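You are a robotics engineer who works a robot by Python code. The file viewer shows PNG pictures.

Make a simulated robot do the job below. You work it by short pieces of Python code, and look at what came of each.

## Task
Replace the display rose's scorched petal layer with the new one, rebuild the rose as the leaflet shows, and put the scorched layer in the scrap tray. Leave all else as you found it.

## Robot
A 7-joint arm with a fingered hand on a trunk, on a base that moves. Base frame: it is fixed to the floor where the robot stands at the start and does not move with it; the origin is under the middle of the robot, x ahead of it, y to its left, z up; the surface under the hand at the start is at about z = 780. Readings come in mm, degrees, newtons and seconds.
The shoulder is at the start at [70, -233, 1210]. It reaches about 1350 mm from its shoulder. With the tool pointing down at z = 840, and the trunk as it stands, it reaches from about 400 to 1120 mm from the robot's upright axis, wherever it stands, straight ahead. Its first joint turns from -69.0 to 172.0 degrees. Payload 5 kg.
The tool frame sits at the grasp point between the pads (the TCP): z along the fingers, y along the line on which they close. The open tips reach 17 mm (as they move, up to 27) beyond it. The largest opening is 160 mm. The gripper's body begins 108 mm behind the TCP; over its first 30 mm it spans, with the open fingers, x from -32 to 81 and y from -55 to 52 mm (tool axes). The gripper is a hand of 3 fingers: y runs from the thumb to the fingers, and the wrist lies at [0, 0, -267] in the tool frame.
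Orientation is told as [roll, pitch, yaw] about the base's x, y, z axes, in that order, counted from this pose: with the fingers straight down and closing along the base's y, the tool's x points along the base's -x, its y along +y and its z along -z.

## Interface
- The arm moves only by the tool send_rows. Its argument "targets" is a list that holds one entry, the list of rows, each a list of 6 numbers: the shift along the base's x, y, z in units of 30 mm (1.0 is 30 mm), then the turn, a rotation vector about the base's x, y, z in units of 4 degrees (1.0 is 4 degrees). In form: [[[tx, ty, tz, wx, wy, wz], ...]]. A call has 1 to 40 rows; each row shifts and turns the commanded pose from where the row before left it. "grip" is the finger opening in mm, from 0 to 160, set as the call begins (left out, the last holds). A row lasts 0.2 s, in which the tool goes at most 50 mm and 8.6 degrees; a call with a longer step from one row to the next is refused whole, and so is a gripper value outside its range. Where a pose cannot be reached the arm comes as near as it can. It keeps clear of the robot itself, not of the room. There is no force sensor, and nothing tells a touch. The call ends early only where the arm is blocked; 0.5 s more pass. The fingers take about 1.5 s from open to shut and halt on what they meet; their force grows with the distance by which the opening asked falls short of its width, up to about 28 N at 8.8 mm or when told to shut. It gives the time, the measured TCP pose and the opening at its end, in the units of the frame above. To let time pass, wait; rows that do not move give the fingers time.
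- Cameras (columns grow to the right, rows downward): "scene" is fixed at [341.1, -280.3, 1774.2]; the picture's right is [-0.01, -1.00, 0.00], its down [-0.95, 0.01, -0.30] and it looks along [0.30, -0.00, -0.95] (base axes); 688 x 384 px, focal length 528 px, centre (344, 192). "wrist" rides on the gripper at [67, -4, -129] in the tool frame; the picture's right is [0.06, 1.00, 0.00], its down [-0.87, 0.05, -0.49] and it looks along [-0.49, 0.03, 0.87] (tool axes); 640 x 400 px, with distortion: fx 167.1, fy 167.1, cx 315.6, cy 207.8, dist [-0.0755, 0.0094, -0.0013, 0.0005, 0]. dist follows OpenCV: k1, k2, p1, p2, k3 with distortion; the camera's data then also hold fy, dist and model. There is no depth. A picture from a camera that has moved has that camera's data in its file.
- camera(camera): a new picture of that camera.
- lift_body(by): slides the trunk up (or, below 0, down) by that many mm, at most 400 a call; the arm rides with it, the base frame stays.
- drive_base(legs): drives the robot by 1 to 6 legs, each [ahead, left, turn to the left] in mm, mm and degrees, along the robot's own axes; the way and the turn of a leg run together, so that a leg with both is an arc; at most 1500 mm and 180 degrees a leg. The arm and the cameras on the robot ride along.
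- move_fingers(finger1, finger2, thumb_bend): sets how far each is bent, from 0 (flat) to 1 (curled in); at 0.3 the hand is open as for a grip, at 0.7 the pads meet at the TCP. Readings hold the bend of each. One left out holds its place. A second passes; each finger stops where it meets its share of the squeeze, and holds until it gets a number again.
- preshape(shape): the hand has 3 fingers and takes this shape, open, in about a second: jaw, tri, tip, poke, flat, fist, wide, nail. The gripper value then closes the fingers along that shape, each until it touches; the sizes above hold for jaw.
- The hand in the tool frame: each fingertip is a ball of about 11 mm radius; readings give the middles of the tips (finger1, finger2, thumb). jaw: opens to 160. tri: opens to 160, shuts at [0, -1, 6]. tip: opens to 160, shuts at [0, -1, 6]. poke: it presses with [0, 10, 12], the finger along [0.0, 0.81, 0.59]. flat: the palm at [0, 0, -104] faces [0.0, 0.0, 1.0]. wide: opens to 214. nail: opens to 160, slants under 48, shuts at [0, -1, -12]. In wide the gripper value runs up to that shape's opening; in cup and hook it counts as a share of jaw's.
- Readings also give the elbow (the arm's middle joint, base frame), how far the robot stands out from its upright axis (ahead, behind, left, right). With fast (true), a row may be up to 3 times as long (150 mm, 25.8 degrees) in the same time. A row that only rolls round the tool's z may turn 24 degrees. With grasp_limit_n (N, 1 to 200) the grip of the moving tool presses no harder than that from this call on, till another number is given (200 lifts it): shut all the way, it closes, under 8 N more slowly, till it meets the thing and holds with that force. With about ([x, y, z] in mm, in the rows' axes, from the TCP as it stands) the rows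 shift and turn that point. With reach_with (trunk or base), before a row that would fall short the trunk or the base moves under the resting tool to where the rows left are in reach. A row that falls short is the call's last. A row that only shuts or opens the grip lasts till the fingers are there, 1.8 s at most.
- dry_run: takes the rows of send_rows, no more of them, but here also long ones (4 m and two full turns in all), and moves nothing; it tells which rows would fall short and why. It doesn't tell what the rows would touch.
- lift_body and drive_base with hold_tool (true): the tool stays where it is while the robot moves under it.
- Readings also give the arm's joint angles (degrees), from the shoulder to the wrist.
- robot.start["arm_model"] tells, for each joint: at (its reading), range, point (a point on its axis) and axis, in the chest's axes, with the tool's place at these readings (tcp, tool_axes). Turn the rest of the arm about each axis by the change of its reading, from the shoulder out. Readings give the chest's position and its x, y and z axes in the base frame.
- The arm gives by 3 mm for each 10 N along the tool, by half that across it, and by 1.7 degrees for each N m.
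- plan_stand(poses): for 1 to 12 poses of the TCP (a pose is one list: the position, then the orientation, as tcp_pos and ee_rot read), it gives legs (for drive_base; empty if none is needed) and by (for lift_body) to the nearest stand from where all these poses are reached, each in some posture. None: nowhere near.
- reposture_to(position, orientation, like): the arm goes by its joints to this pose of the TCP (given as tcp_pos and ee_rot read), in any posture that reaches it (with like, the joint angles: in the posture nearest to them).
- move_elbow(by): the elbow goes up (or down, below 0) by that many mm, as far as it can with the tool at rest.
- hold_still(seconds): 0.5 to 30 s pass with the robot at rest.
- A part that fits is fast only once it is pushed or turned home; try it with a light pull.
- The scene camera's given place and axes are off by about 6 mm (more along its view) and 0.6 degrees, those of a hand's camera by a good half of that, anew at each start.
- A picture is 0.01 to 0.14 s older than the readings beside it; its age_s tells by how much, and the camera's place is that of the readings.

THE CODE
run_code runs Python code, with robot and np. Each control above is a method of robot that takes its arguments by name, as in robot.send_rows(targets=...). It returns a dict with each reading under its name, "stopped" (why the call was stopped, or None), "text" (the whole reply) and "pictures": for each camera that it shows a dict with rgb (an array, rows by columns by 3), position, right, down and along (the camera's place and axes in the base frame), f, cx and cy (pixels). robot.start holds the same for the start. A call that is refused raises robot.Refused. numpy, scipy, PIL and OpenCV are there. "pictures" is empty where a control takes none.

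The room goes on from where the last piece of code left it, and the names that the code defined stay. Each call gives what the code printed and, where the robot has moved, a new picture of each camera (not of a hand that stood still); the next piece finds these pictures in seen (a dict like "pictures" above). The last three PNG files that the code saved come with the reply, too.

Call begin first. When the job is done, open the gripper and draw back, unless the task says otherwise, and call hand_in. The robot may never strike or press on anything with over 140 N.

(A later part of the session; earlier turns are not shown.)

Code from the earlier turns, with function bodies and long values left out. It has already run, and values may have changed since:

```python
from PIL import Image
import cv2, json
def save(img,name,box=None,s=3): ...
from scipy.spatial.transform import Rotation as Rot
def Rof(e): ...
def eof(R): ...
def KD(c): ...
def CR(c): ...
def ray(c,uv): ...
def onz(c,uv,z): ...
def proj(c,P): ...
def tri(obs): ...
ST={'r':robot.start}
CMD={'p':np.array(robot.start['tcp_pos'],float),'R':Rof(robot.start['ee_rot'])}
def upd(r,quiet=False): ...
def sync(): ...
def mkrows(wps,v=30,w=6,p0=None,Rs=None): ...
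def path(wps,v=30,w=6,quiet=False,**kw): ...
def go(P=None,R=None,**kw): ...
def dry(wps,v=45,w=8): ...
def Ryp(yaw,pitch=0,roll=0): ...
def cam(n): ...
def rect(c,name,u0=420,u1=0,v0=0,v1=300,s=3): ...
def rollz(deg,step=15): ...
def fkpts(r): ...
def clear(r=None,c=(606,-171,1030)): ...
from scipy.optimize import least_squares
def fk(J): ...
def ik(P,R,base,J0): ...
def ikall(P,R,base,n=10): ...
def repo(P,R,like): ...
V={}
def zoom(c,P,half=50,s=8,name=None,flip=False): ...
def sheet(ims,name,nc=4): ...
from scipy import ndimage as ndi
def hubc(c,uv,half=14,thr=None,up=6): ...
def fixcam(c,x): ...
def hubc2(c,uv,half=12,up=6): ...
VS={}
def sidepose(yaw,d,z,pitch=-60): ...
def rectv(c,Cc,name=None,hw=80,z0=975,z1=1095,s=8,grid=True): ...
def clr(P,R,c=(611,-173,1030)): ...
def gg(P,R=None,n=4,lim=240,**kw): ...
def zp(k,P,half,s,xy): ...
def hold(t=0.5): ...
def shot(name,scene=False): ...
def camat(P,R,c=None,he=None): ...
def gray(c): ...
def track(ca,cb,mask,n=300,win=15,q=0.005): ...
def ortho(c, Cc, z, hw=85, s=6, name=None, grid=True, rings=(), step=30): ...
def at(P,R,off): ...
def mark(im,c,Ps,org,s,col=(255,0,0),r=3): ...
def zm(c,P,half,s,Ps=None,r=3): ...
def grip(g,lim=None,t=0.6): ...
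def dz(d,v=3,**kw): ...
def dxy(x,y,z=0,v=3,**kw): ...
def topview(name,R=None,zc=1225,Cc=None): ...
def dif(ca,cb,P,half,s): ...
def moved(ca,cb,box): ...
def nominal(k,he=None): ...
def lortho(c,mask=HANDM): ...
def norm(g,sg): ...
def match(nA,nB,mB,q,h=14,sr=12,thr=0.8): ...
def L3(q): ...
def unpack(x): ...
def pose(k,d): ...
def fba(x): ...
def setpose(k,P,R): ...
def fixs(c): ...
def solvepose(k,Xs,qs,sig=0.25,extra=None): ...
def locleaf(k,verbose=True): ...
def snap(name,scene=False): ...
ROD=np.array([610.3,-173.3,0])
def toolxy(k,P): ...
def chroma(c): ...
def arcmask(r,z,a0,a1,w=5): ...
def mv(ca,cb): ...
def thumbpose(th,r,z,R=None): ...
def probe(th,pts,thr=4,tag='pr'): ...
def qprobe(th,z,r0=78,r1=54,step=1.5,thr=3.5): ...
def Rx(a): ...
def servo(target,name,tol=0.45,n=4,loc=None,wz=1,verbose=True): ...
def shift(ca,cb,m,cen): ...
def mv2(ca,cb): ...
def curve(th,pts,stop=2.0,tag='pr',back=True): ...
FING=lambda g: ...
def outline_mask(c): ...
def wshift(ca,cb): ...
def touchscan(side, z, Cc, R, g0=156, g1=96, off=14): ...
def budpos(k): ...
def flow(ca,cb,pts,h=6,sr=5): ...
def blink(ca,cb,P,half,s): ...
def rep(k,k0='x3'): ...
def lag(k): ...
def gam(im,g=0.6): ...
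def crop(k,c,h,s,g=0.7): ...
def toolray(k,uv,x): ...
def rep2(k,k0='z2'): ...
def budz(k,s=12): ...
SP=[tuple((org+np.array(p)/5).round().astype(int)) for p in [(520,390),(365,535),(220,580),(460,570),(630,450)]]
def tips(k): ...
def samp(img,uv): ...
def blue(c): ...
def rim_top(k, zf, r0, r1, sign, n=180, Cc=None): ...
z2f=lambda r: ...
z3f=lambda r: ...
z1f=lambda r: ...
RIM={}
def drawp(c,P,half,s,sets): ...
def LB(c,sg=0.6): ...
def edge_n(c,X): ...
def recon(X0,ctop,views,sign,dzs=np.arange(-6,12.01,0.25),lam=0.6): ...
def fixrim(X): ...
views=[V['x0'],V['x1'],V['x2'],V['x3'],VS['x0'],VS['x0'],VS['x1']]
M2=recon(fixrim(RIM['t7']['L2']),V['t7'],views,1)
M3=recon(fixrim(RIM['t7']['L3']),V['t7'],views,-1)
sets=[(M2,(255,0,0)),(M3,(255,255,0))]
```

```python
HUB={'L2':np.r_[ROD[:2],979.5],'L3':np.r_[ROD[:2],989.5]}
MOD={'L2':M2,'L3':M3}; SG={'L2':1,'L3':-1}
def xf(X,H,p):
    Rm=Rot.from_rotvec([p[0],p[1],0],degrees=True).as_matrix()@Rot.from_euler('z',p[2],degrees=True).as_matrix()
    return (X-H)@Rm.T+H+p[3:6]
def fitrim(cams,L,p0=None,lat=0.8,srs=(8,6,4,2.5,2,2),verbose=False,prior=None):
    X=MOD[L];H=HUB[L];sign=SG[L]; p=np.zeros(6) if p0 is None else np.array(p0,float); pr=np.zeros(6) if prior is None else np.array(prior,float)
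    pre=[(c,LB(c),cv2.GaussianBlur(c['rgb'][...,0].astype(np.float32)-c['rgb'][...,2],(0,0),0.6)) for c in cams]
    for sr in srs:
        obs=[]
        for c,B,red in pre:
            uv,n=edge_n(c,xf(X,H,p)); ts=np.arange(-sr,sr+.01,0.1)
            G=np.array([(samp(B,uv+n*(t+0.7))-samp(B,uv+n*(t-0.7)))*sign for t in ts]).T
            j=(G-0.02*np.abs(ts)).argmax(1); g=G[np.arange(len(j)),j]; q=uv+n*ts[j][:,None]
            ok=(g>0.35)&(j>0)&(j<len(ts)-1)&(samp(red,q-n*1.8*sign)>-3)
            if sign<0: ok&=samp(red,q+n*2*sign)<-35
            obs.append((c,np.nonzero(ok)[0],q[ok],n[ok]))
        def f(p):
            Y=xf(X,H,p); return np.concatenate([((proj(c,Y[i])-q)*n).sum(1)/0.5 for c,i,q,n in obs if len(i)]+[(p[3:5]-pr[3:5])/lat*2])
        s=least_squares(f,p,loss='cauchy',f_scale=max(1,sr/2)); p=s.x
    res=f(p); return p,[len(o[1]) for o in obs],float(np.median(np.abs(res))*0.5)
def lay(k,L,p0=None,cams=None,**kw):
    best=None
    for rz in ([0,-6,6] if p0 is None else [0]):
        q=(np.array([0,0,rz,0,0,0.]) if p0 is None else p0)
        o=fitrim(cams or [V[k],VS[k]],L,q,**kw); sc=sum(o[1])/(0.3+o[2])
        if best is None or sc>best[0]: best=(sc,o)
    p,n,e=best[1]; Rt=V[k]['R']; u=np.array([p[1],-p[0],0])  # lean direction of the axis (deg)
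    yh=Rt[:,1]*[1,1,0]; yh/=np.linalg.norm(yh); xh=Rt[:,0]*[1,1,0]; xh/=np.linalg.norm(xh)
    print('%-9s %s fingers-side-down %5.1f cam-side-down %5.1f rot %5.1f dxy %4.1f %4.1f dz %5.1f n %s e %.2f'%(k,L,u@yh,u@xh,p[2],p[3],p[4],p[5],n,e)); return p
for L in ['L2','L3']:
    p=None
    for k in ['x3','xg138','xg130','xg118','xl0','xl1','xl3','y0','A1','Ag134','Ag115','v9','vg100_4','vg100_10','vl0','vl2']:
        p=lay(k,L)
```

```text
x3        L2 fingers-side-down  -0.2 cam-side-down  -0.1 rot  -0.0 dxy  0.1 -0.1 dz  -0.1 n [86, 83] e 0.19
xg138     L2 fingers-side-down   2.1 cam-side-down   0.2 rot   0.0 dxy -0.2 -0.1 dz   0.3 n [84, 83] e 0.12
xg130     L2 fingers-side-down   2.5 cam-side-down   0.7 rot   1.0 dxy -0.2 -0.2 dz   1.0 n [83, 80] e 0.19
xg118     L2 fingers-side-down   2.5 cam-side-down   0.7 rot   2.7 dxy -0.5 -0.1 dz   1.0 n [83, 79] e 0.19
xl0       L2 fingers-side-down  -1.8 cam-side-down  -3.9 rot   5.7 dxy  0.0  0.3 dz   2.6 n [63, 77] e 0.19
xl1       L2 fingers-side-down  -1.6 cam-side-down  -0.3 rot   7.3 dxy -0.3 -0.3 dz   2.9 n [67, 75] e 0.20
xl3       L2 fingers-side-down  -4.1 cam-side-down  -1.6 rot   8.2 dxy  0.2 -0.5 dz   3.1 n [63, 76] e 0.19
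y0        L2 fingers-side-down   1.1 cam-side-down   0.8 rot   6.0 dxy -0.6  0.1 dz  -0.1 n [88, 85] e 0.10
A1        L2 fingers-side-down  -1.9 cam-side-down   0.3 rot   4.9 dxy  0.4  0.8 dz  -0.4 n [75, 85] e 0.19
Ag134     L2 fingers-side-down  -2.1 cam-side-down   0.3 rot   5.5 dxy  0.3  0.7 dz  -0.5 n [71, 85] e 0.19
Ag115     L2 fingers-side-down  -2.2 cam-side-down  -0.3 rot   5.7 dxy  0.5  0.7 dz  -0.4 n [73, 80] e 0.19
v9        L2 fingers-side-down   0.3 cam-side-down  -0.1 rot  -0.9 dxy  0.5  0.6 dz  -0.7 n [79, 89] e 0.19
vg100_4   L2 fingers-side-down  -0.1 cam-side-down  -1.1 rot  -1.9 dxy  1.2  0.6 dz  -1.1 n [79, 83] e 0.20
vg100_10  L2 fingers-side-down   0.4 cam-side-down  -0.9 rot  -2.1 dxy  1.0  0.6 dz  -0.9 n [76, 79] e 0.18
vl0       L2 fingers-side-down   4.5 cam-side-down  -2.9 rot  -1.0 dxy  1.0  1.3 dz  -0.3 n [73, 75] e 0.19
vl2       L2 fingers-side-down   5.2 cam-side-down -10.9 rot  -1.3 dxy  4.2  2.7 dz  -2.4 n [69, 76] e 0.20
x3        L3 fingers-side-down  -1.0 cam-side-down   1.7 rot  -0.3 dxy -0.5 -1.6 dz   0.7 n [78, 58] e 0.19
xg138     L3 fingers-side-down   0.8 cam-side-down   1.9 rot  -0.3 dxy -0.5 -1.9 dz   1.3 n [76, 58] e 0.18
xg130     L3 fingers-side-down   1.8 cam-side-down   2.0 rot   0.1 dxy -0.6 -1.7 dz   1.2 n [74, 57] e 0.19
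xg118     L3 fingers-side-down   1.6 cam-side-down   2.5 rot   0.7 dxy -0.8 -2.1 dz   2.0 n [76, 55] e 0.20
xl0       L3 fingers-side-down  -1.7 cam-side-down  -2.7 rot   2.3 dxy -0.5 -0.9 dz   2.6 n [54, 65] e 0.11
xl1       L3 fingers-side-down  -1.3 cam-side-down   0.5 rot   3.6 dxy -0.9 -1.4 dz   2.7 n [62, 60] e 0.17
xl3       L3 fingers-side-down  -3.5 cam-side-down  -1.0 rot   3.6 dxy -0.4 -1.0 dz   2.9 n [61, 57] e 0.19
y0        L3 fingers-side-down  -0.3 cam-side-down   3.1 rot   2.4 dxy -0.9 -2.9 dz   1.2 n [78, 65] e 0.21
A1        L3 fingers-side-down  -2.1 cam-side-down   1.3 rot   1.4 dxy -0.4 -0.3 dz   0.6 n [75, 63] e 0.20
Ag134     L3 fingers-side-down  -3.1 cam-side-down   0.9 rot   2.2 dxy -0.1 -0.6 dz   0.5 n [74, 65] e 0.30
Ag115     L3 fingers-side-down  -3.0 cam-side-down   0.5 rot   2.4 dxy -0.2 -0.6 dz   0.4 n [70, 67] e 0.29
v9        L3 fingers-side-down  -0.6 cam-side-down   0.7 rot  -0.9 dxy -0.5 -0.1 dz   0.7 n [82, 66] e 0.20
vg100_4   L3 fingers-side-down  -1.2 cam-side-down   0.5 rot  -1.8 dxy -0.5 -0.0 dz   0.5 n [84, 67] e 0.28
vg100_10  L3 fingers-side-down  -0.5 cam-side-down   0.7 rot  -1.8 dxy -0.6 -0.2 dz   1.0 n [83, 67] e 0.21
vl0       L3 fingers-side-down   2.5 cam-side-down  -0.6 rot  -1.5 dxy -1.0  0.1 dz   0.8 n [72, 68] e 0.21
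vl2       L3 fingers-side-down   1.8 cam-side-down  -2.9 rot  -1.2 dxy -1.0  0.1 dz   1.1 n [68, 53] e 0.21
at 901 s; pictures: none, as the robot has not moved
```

```python
grip(138,3)
R3=Ryp(199)@Rx(-1.2)
T=at([ROD[0],ROD[1],1001.2],R3,[0,-1,5]); print(T)
for f in FING(117.5): q=T+R3@f; print(q.round(1),np.hypot(*(q[:2]-ROD[:2])).round(1))
go(CMD['p']+[0,0,5.3],R3,v=1.5,w=1)
servo(T,'B1'); p2=lay('B1','L2',np.array([0,0,5.5,0,0,0]))
for g in [128,123,118,113]:
    grip(g,3); k='Bg%d'%g; shot(k,True); locleaf(k,False); print(tips(k)); p2=lay(k,'L2',p2)
save(V[k]['rgb'],'a.png',box=(130,60,500,340),s=4)
```

```text
grip 138 -> 138.4 [0.35, 0.35, 0.36] [[15.0, 80.2, 6.9], [-14.8, 80.1, 6.7], [0.5, -81.5, 5.6]] [611.9, -176.6, 1000.6] [-2.6, 0.2, -160.9]
[ 610.59 -174.15 1006.22]
[ 647.4 -234.9 1001.4] 71.8
[ 619.  -244.6 1001.4] 71.8
[ 587.5 -107.1 1000. ] 70.0
t 903.6 tcp [611.1, -175.8, 1007.0] rot [1.1, 0.1, -161.0] open 138.4 stop None J [112.0, 47.8, -123.7, 125.4, -68.7, 1.4, -125.5]
  ERR [-3.22  0.61  0.9 ]
B1 tcp [ 610.81 -174.46 1005.82] err [-0.22  0.32  0.4 ] it 1 rot [   0.91    0.08 -161.03]
B1        L2 fingers-side-down  -2.2 cam-side-down   0.3 rot   6.4 dxy  0.2  0.8 dz  -0.6 n [74, 88] e 0.19
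grip 128 -> 127.6 [0.38, 0.38, 0.38] [[14.6, 73.8, 7.4], [-15.2, 75.1, 6.6], [-0.2, -76.5, 4.2]] [611.3, -176.0, 1005.6] [1.1, 0.1, -161.0]
[(76.6, 300, 999.6), (78.0, 278, 1000.4), (75.0, 109, 999.0)]
Bg128     L2 fingers-side-down  -1.9 cam-side-down   0.4 rot   6.4 dxy  0.3  0.7 dz  -0.5 n [76, 83] e 0.19
grip 123 -> 125.1 [0.39, 0.39, 0.39] [[15.6, 73.4, 6.3], [-14.6, 70.3, 6.7], [0.0, -76.9, 5.8]] [611.2, -175.5, 1005.8] [1.0, 0.1, -161.0]
[(76.0, 301, 1000.7), (72.7, 278, 1000.3), (76.0, 109, 999.1)]
Bg123     L2 fingers-side-down  -1.5 cam-side-down   0.2 rot   6.5 dxy  0.4  0.4 dz  -0.2 n [73, 84] e 0.20
grip 118 -> 125.1 [0.39, 0.39, 0.39] [[15.6, 73.4, 6.3], [-14.6, 70.3, 6.7], [0.0, -76.9, 5.8]] [611.2, -175.6, 1005.8] [1.0, 0.1, -161.0]
[(76.0, 301, 1000.7), (72.7, 278, 1000.3), (76.0, 109, 999.1)]
Bg118     L2 fingers-side-down  -1.4 cam-side-down   0.3 rot   6.5 dxy  0.4  0.4 dz  -0.2 n [75, 85] e 0.20
grip 113 -> 125.1 [0.39, 0.39, 0.39] [[15.6, 73.4, 6.3], [-14.6, 70.3, 6.7], [0.0, -76.9, 5.8]] [611.2, -175.6, 1005.8] [1.0, 0.1, -161.0]
[(76.0, 301, 1000.7), (72.7, 278, 1000.3), (76.0, 109, 999.1)]
Bg113     L2 fingers-side-down  -1.4 cam-side-down   0.3 rot   6.5 dxy  0.4  0.4 dz  -0.2 n [75, 84] e 0.20
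at 913 s; pictures: scene, wrist, a.png
```

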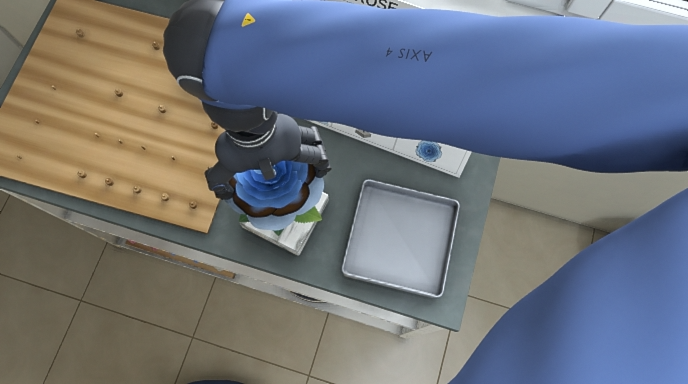

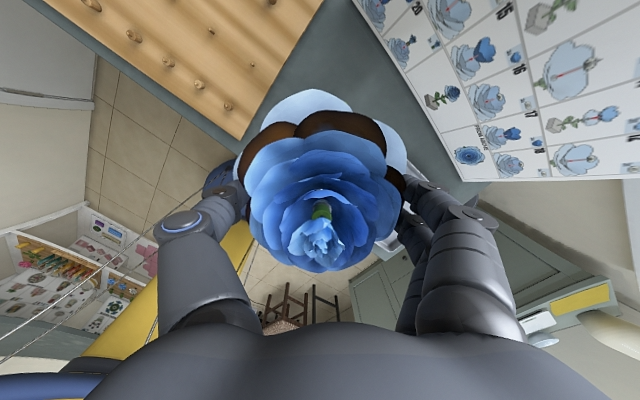

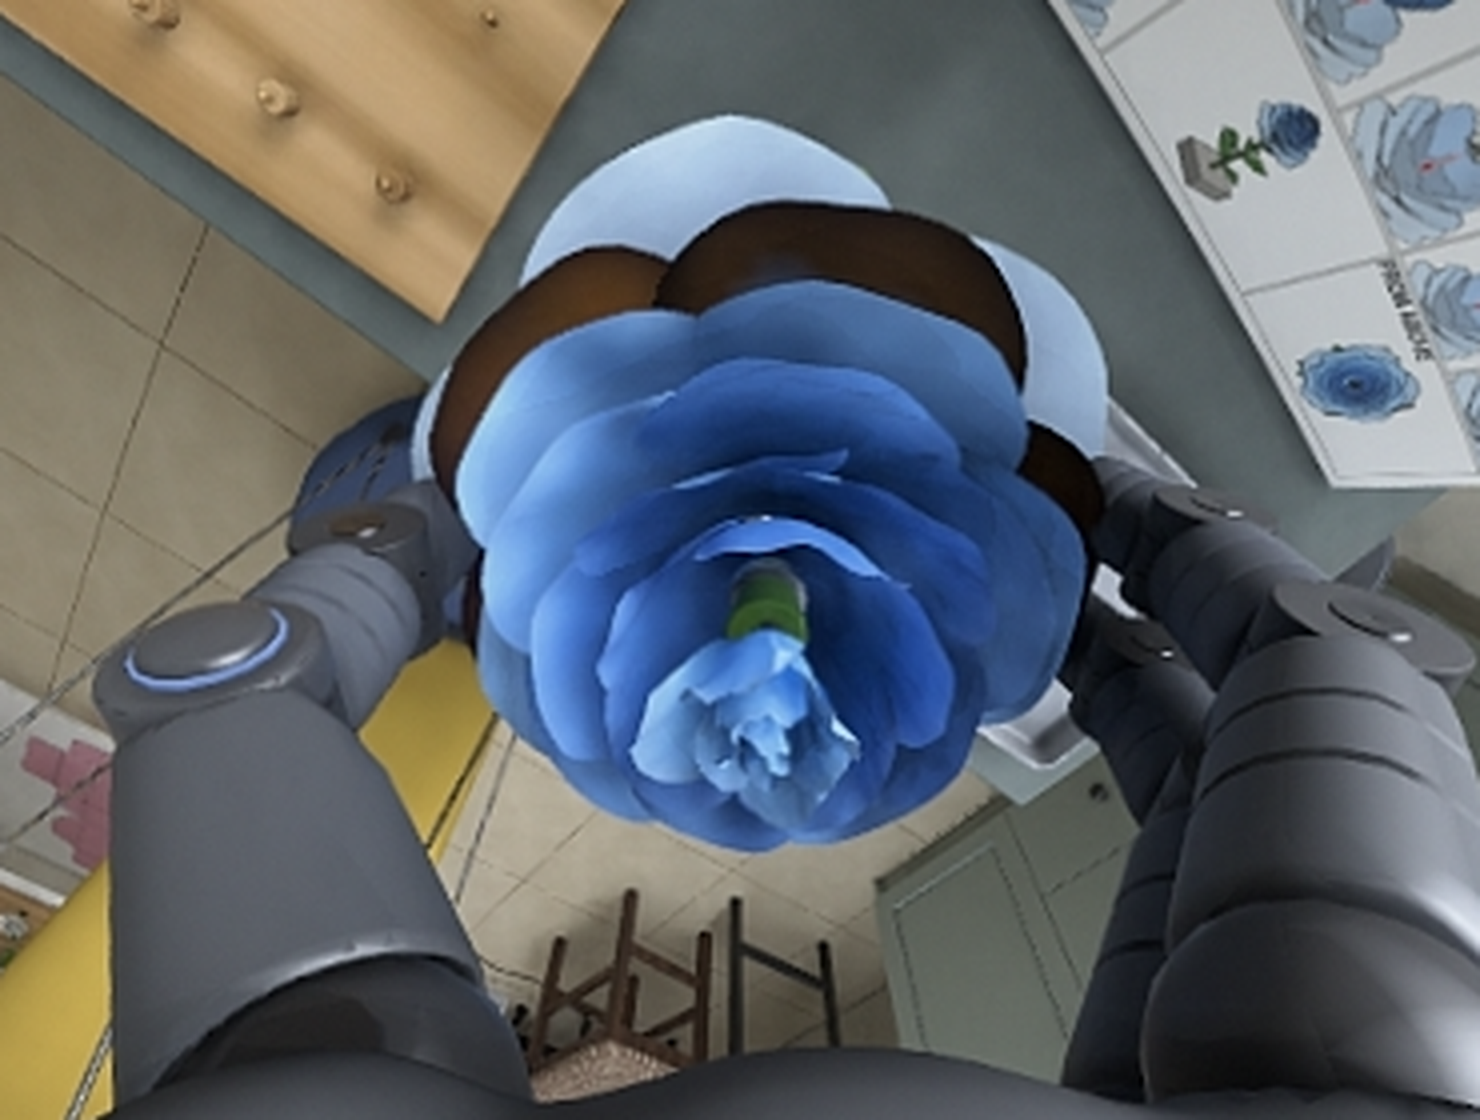

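```python
grip(132,3)
R3=Ryp(199)@Rx(1.0)
T=at([ROD[0],ROD[1],1003],R3,[0,0,5]); print(T)
for f in FING(117.5): q=T+R3@f; print(q.round(1),np.hypot(*(q[:2]-ROD[:2])).round(1))
go(CMD['p']+[0,0,2],R3,v=1.5,w=1)
servo(T,'C1'); p2=lay('C1','L2',p2)
for g in [124,119,114,109]:
    grip(g,3); k='Cg%d'%g; shot(k,True); locleaf(k,False); print(tips(k)); p2=lay(k,'L2',p2)
save(V[k]['rgb'],'a.png',box=(130,60,500,340),s=4)
```

```text
grip 132 -> 131.2 [0.37, 0.37, 0.38] [[15.1, 77.5, 6.9], [-15.3, 76.0, 6.9], [0.3, -78.3, 4.6]] [611.3, -175.9, 1005.7] [1.1, 0.1, -161.0]
[ 610.33 -173.38 1008.  ]
[ 647.  -233.9 1000.5] 70.8
[ 618.7 -243.6 1000.5] 70.8
[ 587.2 -106.1 1004.5] 71.0
t 915.0 tcp [612.1, -175.3, 1008.9] rot [-1.2, 0.2, -160.9] open 131.2 stop None J [112.6, 49.1, -124.1, 125.2, -67.3, 2.9, -126.9]
C1 tcp [ 610.69 -173.73 1008.55] err [-0.37  0.35 -0.55] it 3 rot [  -1.38    0.21 -160.99]
C1        L2 fingers-side-down  -0.3 cam-side-down  -0.1 rot   6.4 dxy  0.2  1.0 dz  -0.7 n [76, 87] e 0.20
grip 124 -> 124.1 [0.39, 0.39, 0.39] [[15.1, 71.2, 6.0], [-15.4, 73.3, 6.3], [0.3, -74.2, 5.1]] [610.5, -175.9, 1008.7] [-1.2, 0.2, -161.0]
[(73.2, 301, 1000.9), (75.2, 277, 1000.4), (73.8, 109, 1005.2)]
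Cg124     L2 fingers-side-down   0.1 cam-side-down   0.2 rot   6.8 dxy  0.5  0.2 dz  -0.4 n [74, 82] e 0.12
grip 119 -> 116.8 [0.41, 0.41, 0.41] [[15.3, 68.9, 5.8], [-14.5, 68.1, 6.4], [-0.5, -69.7, 4.6]] [610.5, -175.9, 1008.6] [-1.2, 0.2, -161.0]
[(71.0, 302, 1001.1), (70.4, 277, 1000.6), (71.0, 108, 1006.0)]
Cg119     L2 fingers-side-down   0.5 cam-side-down  -1.1 rot   7.1 dxy  0.9  0.6 dz  -0.3 n [72, 76] e 0.19
grip 114 -> 115.4 [0.41, 0.41, 0.41] [[15.2, 67.8, 7.1], [-15.0, 67.7, 6.3], [0.0, -70.7, 5.4]] [610.5, -175.9, 1008.6] [-1.2, 0.2, -160.9]
[(69.9, 302, 999.8), (69.6, 277, 1000.5), (70.3, 109, 1004.8)]
Cg114     L2 fingers-side-down   0.5 cam-side-down   0.3 rot   7.2 dxy -0.0  0.5 dz  -0.2 n [70, 75] e 0.19
grip 109 -> 115.4 [0.41, 0.41, 0.41] [[15.2, 67.8, 7.1], [-15.0, 67.7, 6.3], [0.0, -70.7, 5.4]] [610.5, -175.9, 1008.6] [-1.2, 0.2, -160.9]
[(69.9, 302, 999.8), (69.6, 277, 1000.5), (70.3, 109, 1004.8)]
Cg109     L2 fingers-side-down   0.5 cam-side-down   0.3 rot   7.2 dxy -0.0  0.5 dz  -0.2 n [69, 75] e 0.12
at 927 s; pictures: scene, wrist, a.png
```

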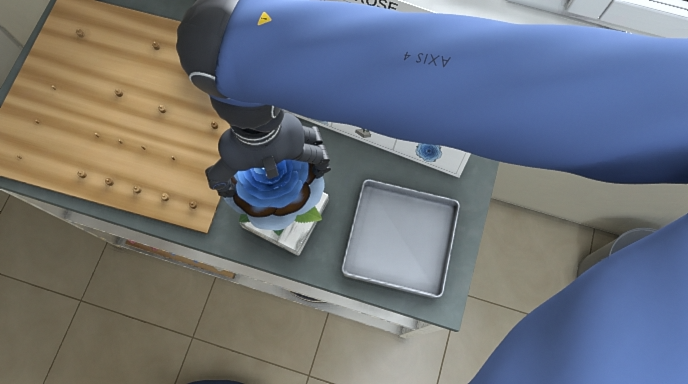

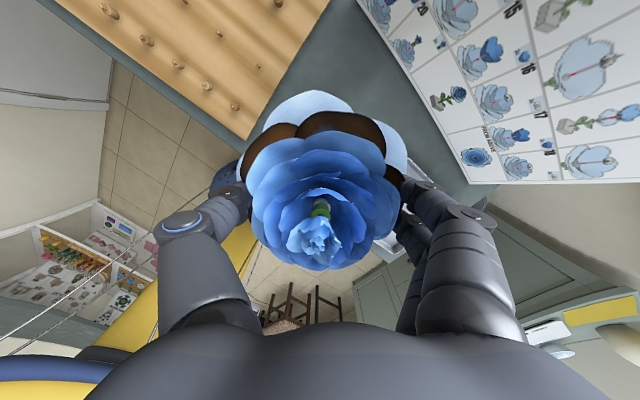

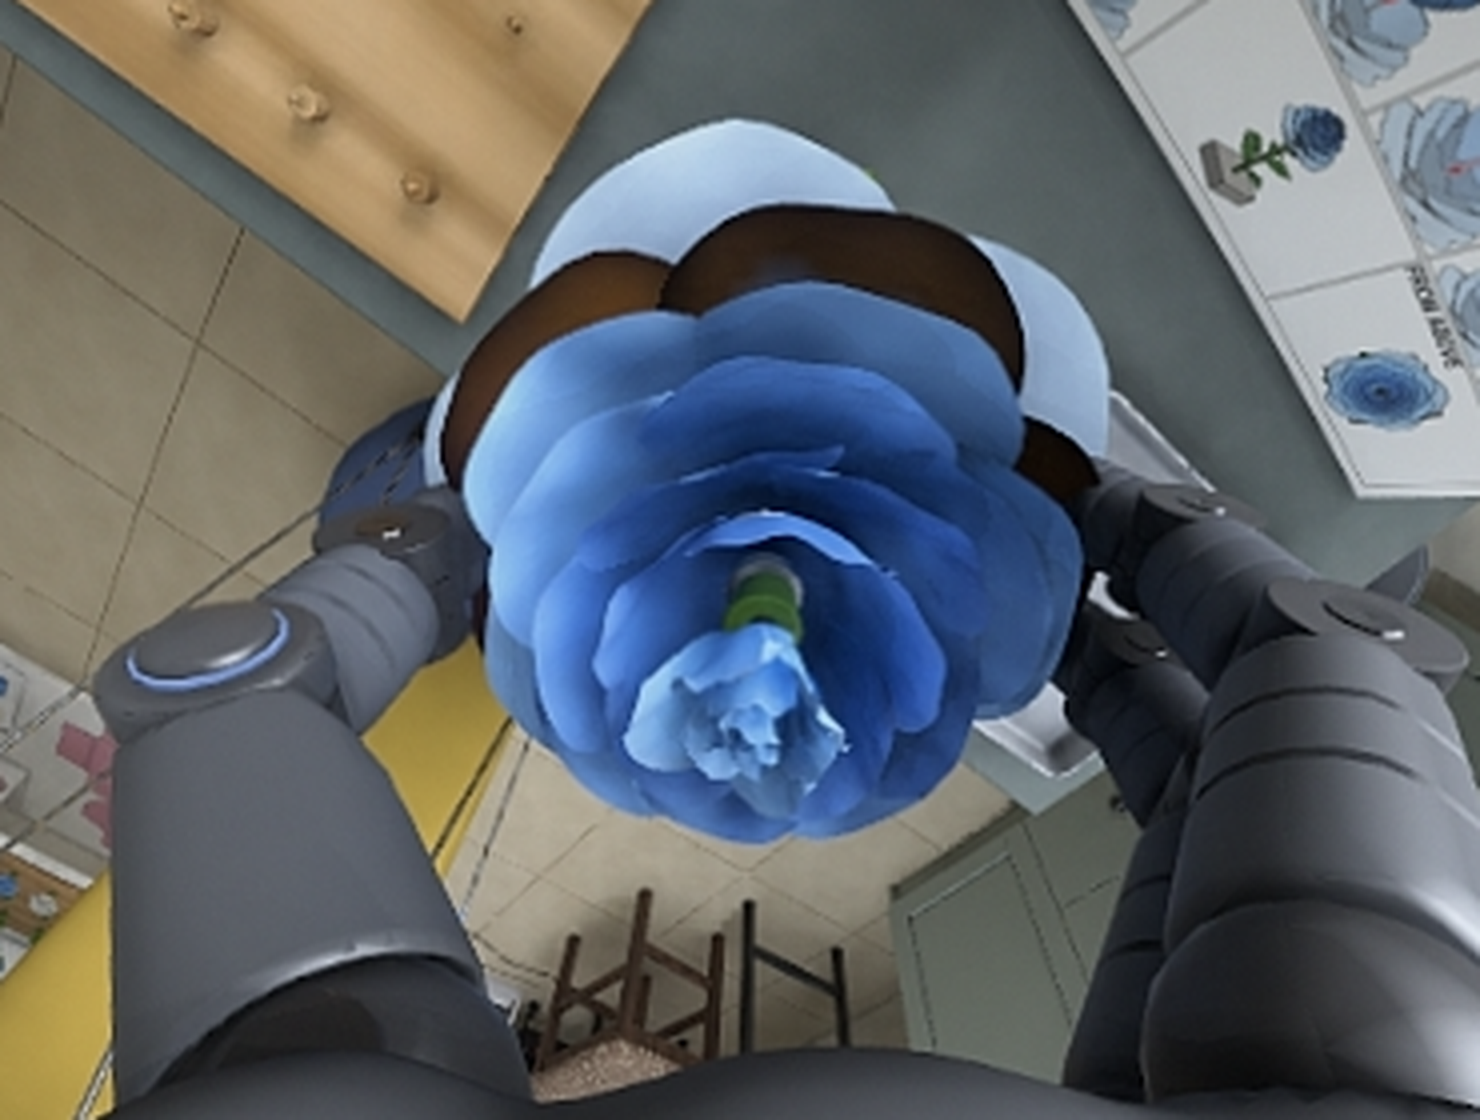

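```python
grip(120,3); dz(-3,1); shot('C2',True); print(lag('C2'),CMD['p'],tips('C2')); p2=lay('C2','L2',p2)
for g,f in [(112,3),(105,7),(105,12)]:
    grip(g,f); k='Cf%d'%f; shot(k,True); print(lag(k),tips(k)); p2=lay(k,'L2',p2)
save(V[k]['rgb'],'a.png',box=(130,60,500,340),s=4)
```

```text
grip 120 -> 118.1 [0.4, 0.4, 0.41] [[15.6, 70.1, 7.1], [-14.7, 70.2, 5.5], [0.4, -72.1, 4.8]] [610.5, -175.9, 1008.7] [-1.2, 0.2, -160.9]
t 928.9 tcp [611.2, -172.8, 1006.3] rot [-1.2, 0.2, -161.0] open 118.0 stop None J [112.3, 49.0, -124.0, 125.0, -67.2, 2.7, -126.9]
  ERR [-3.09  2.43  1.58]
[ 611.26 -173.56 1006.08] [ 614.29 -175.23 1004.72] [(73.0, 302, 998.2), (72.0, 278, 998.9), (71.6, 108, 1003.0)]
C2        L2 fingers-side-down   0.0 cam-side-down  -0.4 rot   7.2 dxy  0.7  0.7 dz  -0.5 n [70, 82] e 0.19
grip 112 -> 115.2 [0.41, 0.41, 0.41] [[14.8, 68.4, 5.8], [-14.3, 67.1, 6.3], [0.2, -69.3, 5.0]] [611.3, -173.3, 1005.9] [-1.1, 0.2, -161.0]
[ 611.23 -173.96 1005.66] [(70.9, 302, 998.4), (69.2, 278, 997.9), (67.3, 108, 1001.3)]
Cf3       L2 fingers-side-down   2.9 cam-side-down  -4.1 rot   8.7 dxy  1.0  1.3 dz  -0.3 n [68, 77] e 0.20
grip 105 -> 108.8 [0.44, 0.43, 0.43] [[13.8, 62.9, 7.5], [-14.9, 65.1, 6.5], [-0.6, -66.8, 5.2]] [610.9, -175.9, 1005.6] [-1.3, 0.2, -160.9]
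[ 611.24 -173.66 1004.99] [(64.3, 304, 997.1), (67.1, 277, 996.8), (66.3, 109, 1001.5)]
Cf7       L2 fingers-side-down   2.6 cam-side-down -10.2 rot   8.7 dxy  3.3  2.1 dz  -0.4 n [66, 76] e 0.20
grip 105 -> 108.0 [0.43, 0.42, 0.43] [[15.1, 65.3, 6.1], [-14.8, 67.2, 5.6], [-0.2, -69.6, 4.3]] [611.8, -176.0, 1004.6] [-1.3, 0.2, -161.0]
[ 611.46 -173.71 1004.82] [(64.2, 303, 997.4), (66.3, 277, 997.0), (66.4, 108, 1001.4)]
Cf12      L2 fingers-side-down   2.6 cam-side-down -10.1 rot   9.3 dxy  3.6  2.2 dz  -0.4 n [66, 75] e 0.19
at 937 s; pictures: scene, wrist, a.png
```

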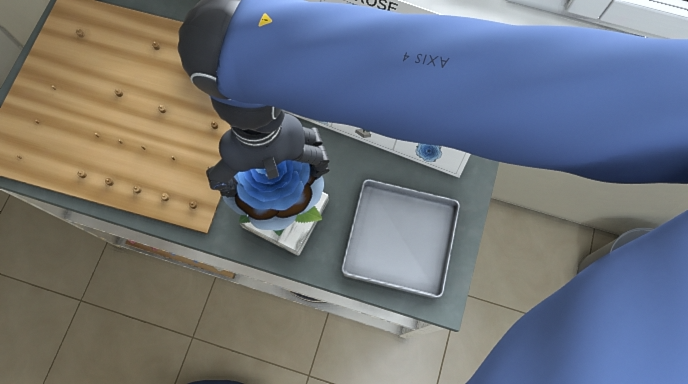

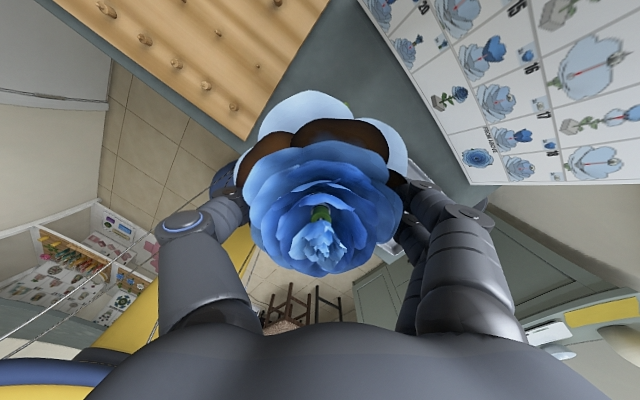

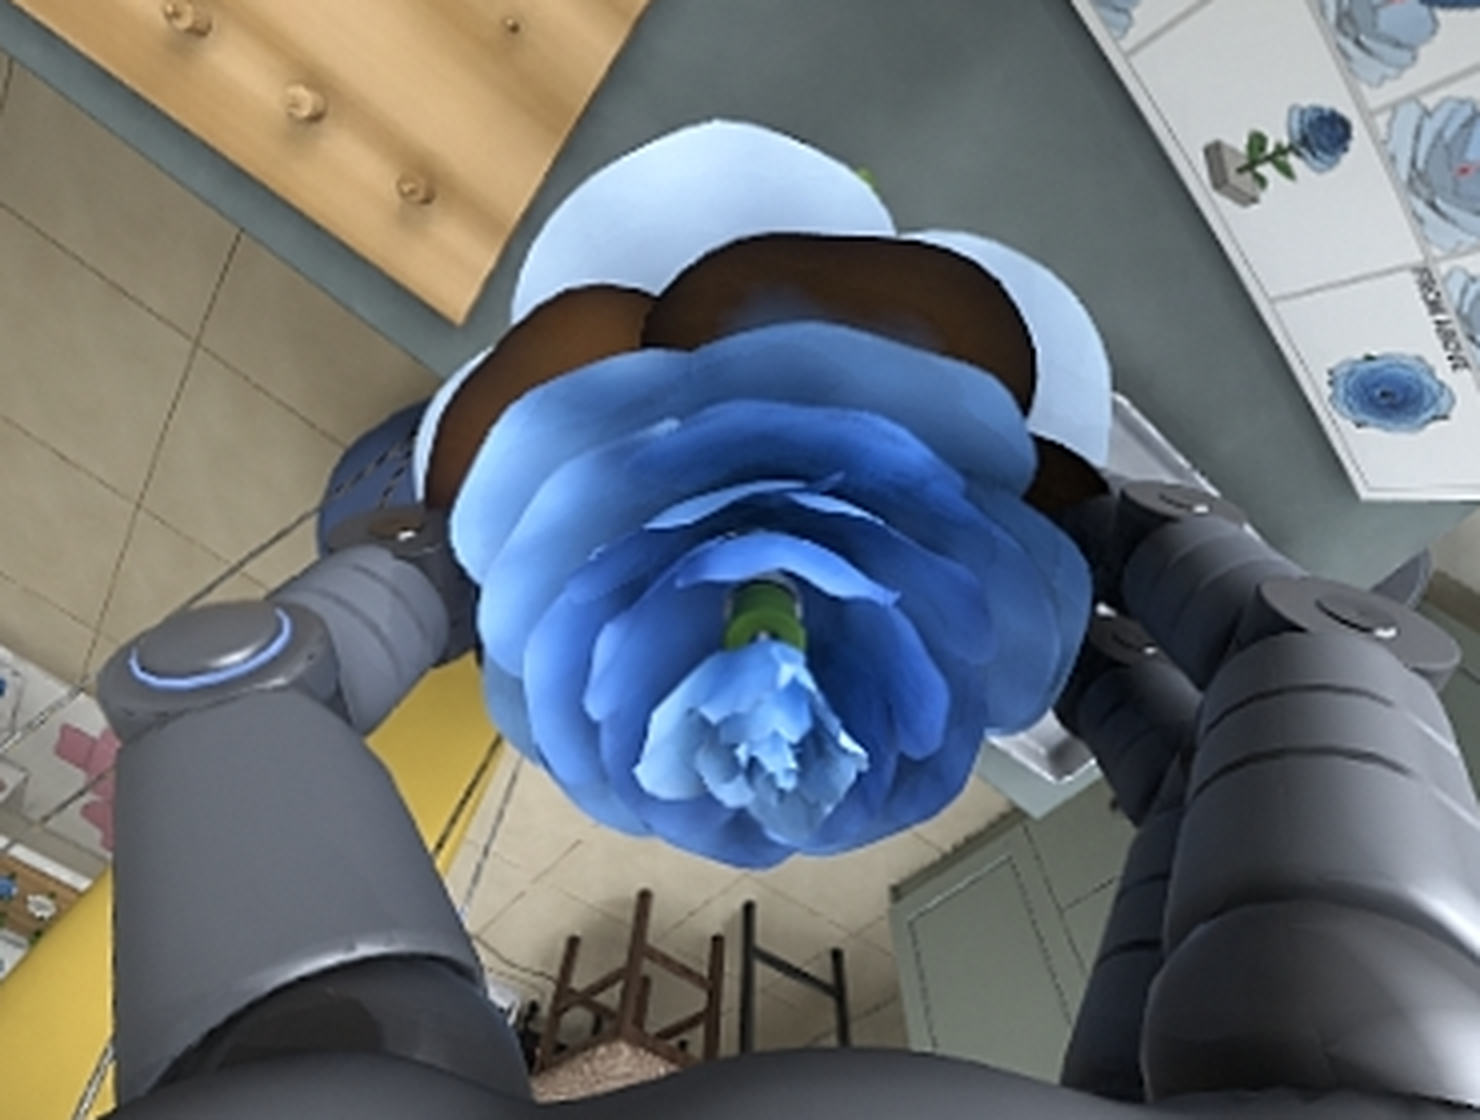

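```python
grip(100,14)
ks=[]
for i in range(4):
    dz(1.5,0.75,quiet=True); k='Cl%d'%i; ks.append(k); shot(k,True); print(lag(k),CMD['p'][2].round(1),ST['r']['opening'],tips(k)); p2=lay(k,'L2',p2)
    print('   base',flow(VS['C1'],VS[k],SP[3:]))
sheet([budz(k) for k in ['C2','Cf12']+ks],'b.png',3)
save(V[k]['rgb'],'a.png',box=(130,60,500,340),s=4)
```

```text
grip 100 -> 102.9 [0.46, 0.44, 0.44] [[14.9, 58.8, 5.9], [-14.8, 62.9, 5.8], [0.4, -65.9, 5.6]] [611.9, -175.6, 1004.0] [-1.1, 0.3, -161.0]
  ERR [-2.39 -0.77 -1.62]
[ 611.4  -173.64 1004.61] 1006.2 102.1 [(63.0, 304, 997.4), (64.9, 277, 997.2), (66.4, 109, 1002.5)]
Cl0       L2 fingers-side-down   2.6 cam-side-down -11.4 rot   9.1 dxy  3.9  2.4 dz   0.9 n [66, 75] e 0.20
   base [array([4., 1.]), array([0.1, 0.1])]
  ERR [-4.49  1.33  0.38]
[ 610.38 -173.35 1008.02] 1007.7 101.8 [(61.5, 303, 1000.7), (64.5, 276, 1000.7), (63.2, 109, 1004.4)]
Cl1       L2 fingers-side-down   3.4 cam-side-down  -7.7 rot   8.4 dxy  0.3  0.6 dz  13.2 n [56, 76] e 0.20
   base [array([1.8, 0.9]), array([-0.,  0.])]
  ERR [-3.39  0.73  0.18]
[ 610.46 -173.18 1009.36] 1009.2 101.7 [(61.2, 303, 1000.7), (64.4, 276, 1002.0), (63.4, 109, 1005.8)]
Cl2       L2 fingers-side-down   3.3 cam-side-down  -8.2 rot   8.1 dxy  1.0  0.7 dz  14.4 n [55, 76] e 0.19
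   base [array([0.8, 0.9]), array([0.2, 0.1])]
  ERR [-3.79  0.43  1.48]
[ 610.62 -173.03 1011.2 ] 1010.7 100.8 [(61.1, 303, 1002.4), (64.4, 275, 1003.1), (64.1, 109, 1008.9)]
Cl3       L2 fingers-side-down   4.0 cam-side-down  -9.4 rot   8.1 dxy  2.2  1.6 dz  15.4 n [58, 77] e 0.19
   base [array([-0.3,  0.8]), array([0.1, 0.1])]
at 946 s; pictures: scene, wrist, b.png, a.png
```

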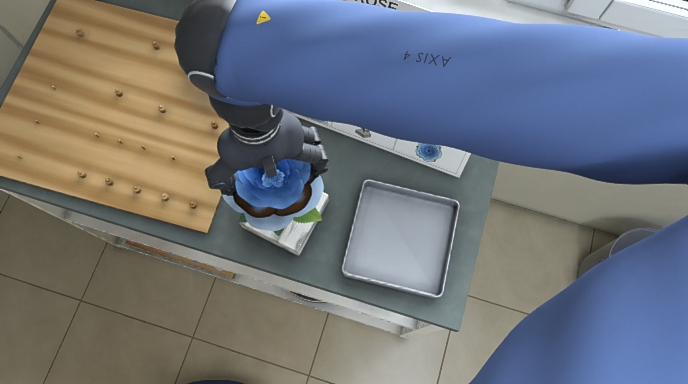

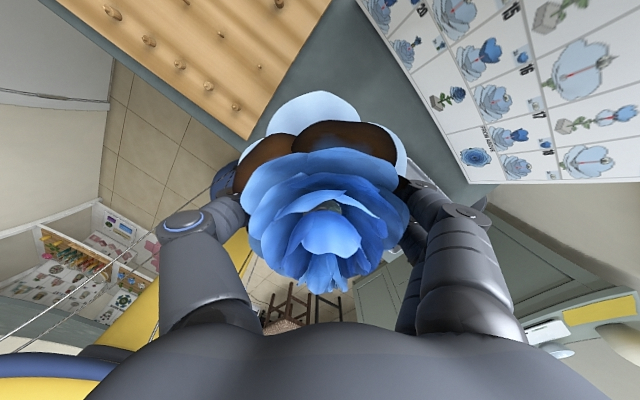

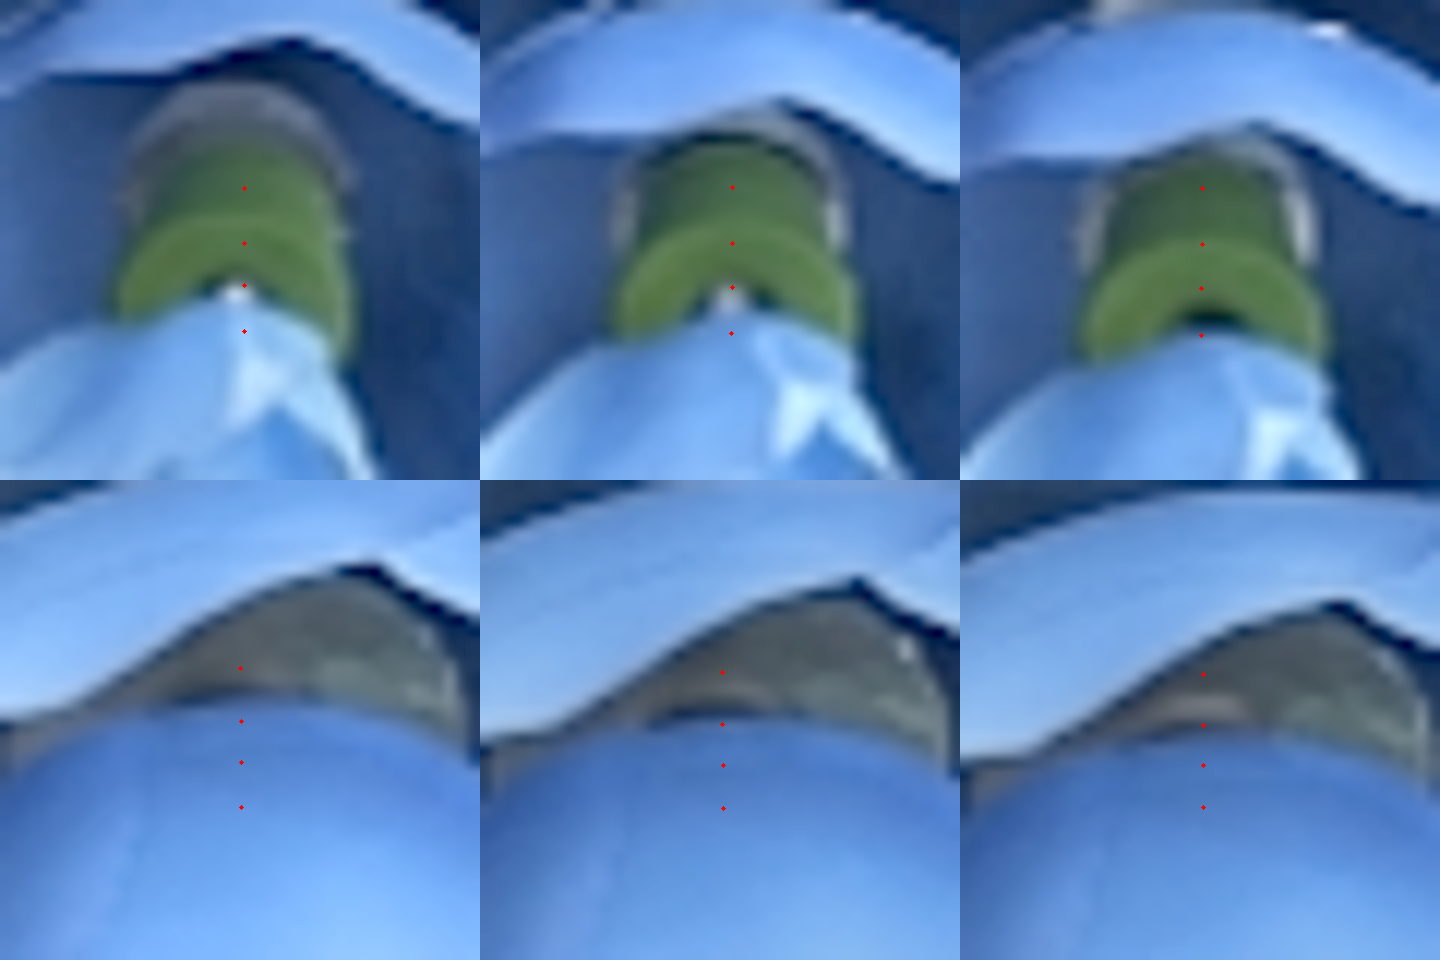

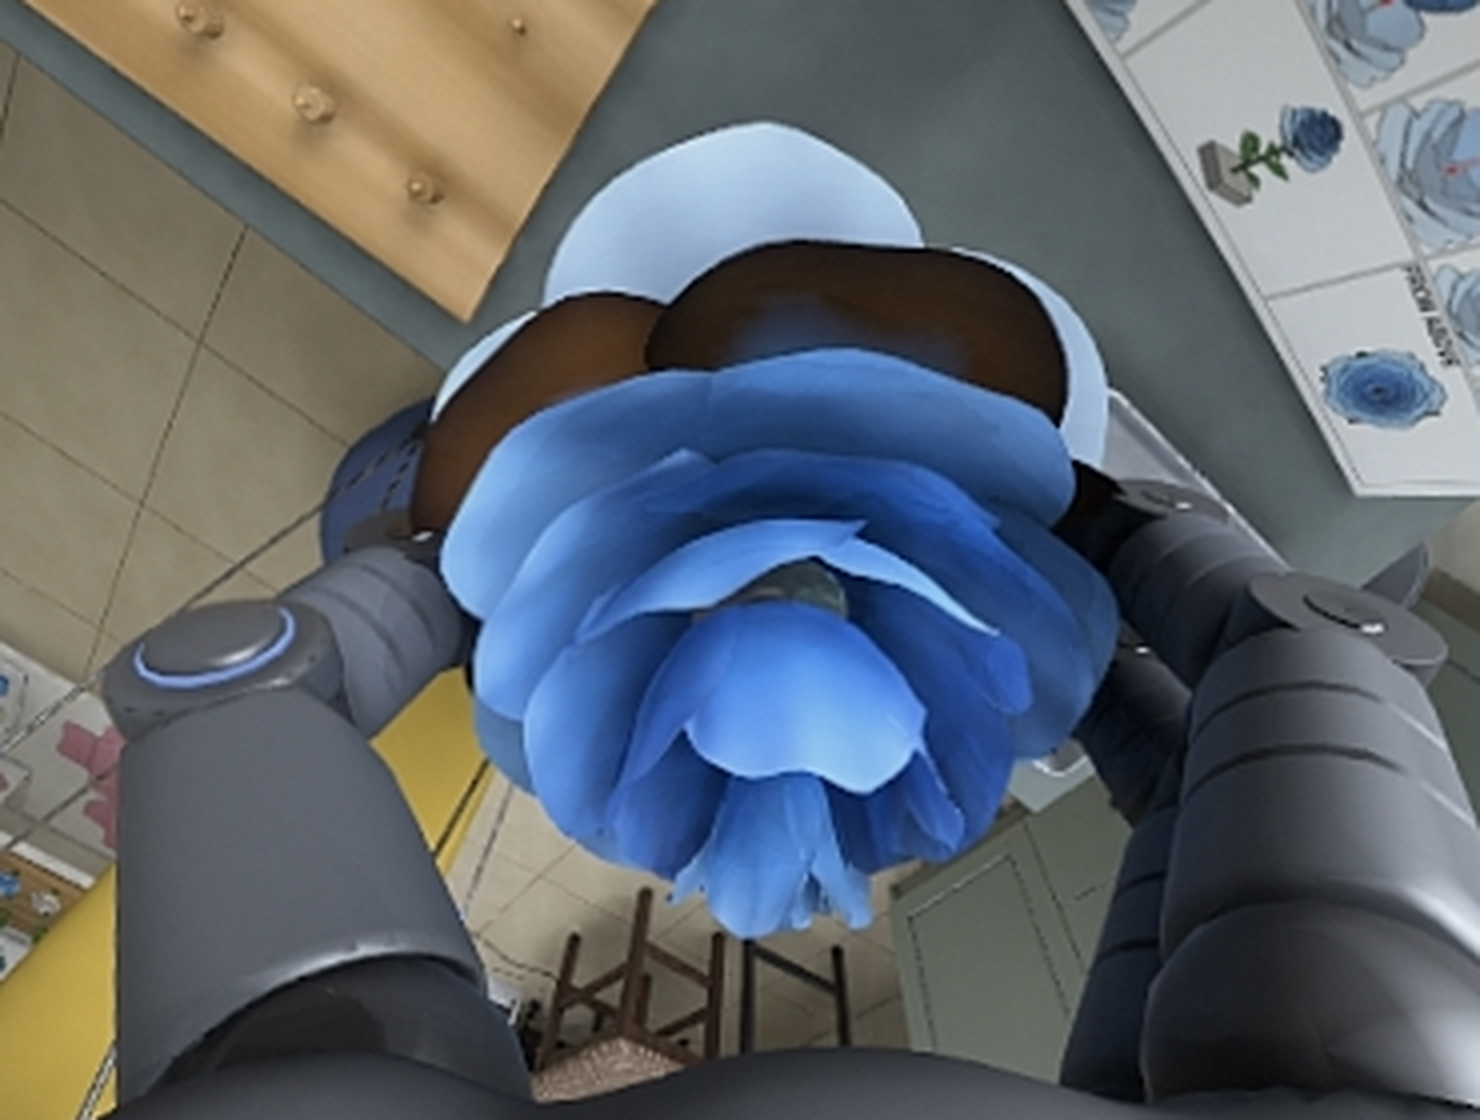

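```python
sheet([gam(zm(VS[k],[ROD[0],ROD[1],1040],45,9),0.8) for k in ['Cf12','Cl0','Cl1','Cl3']],'a.png',2)
sheet([gam(zm(V[k],(322,235),65,7),0.8) for k in ['Cl0','Cl1','Cl2','Cl3']],'b.png',2)
p3=lay('Cl3','L3',np.array([p2[0],p2[1],3,0,0,15.]))
```

```text
Cl3       L3 fingers-side-down   3.1 cam-side-down  -6.9 rot   2.0 dxy -0.2 -0.0 dz  17.3 n [34, 57] e 0.19
at 946 s; pictures: a.png, b.png
```

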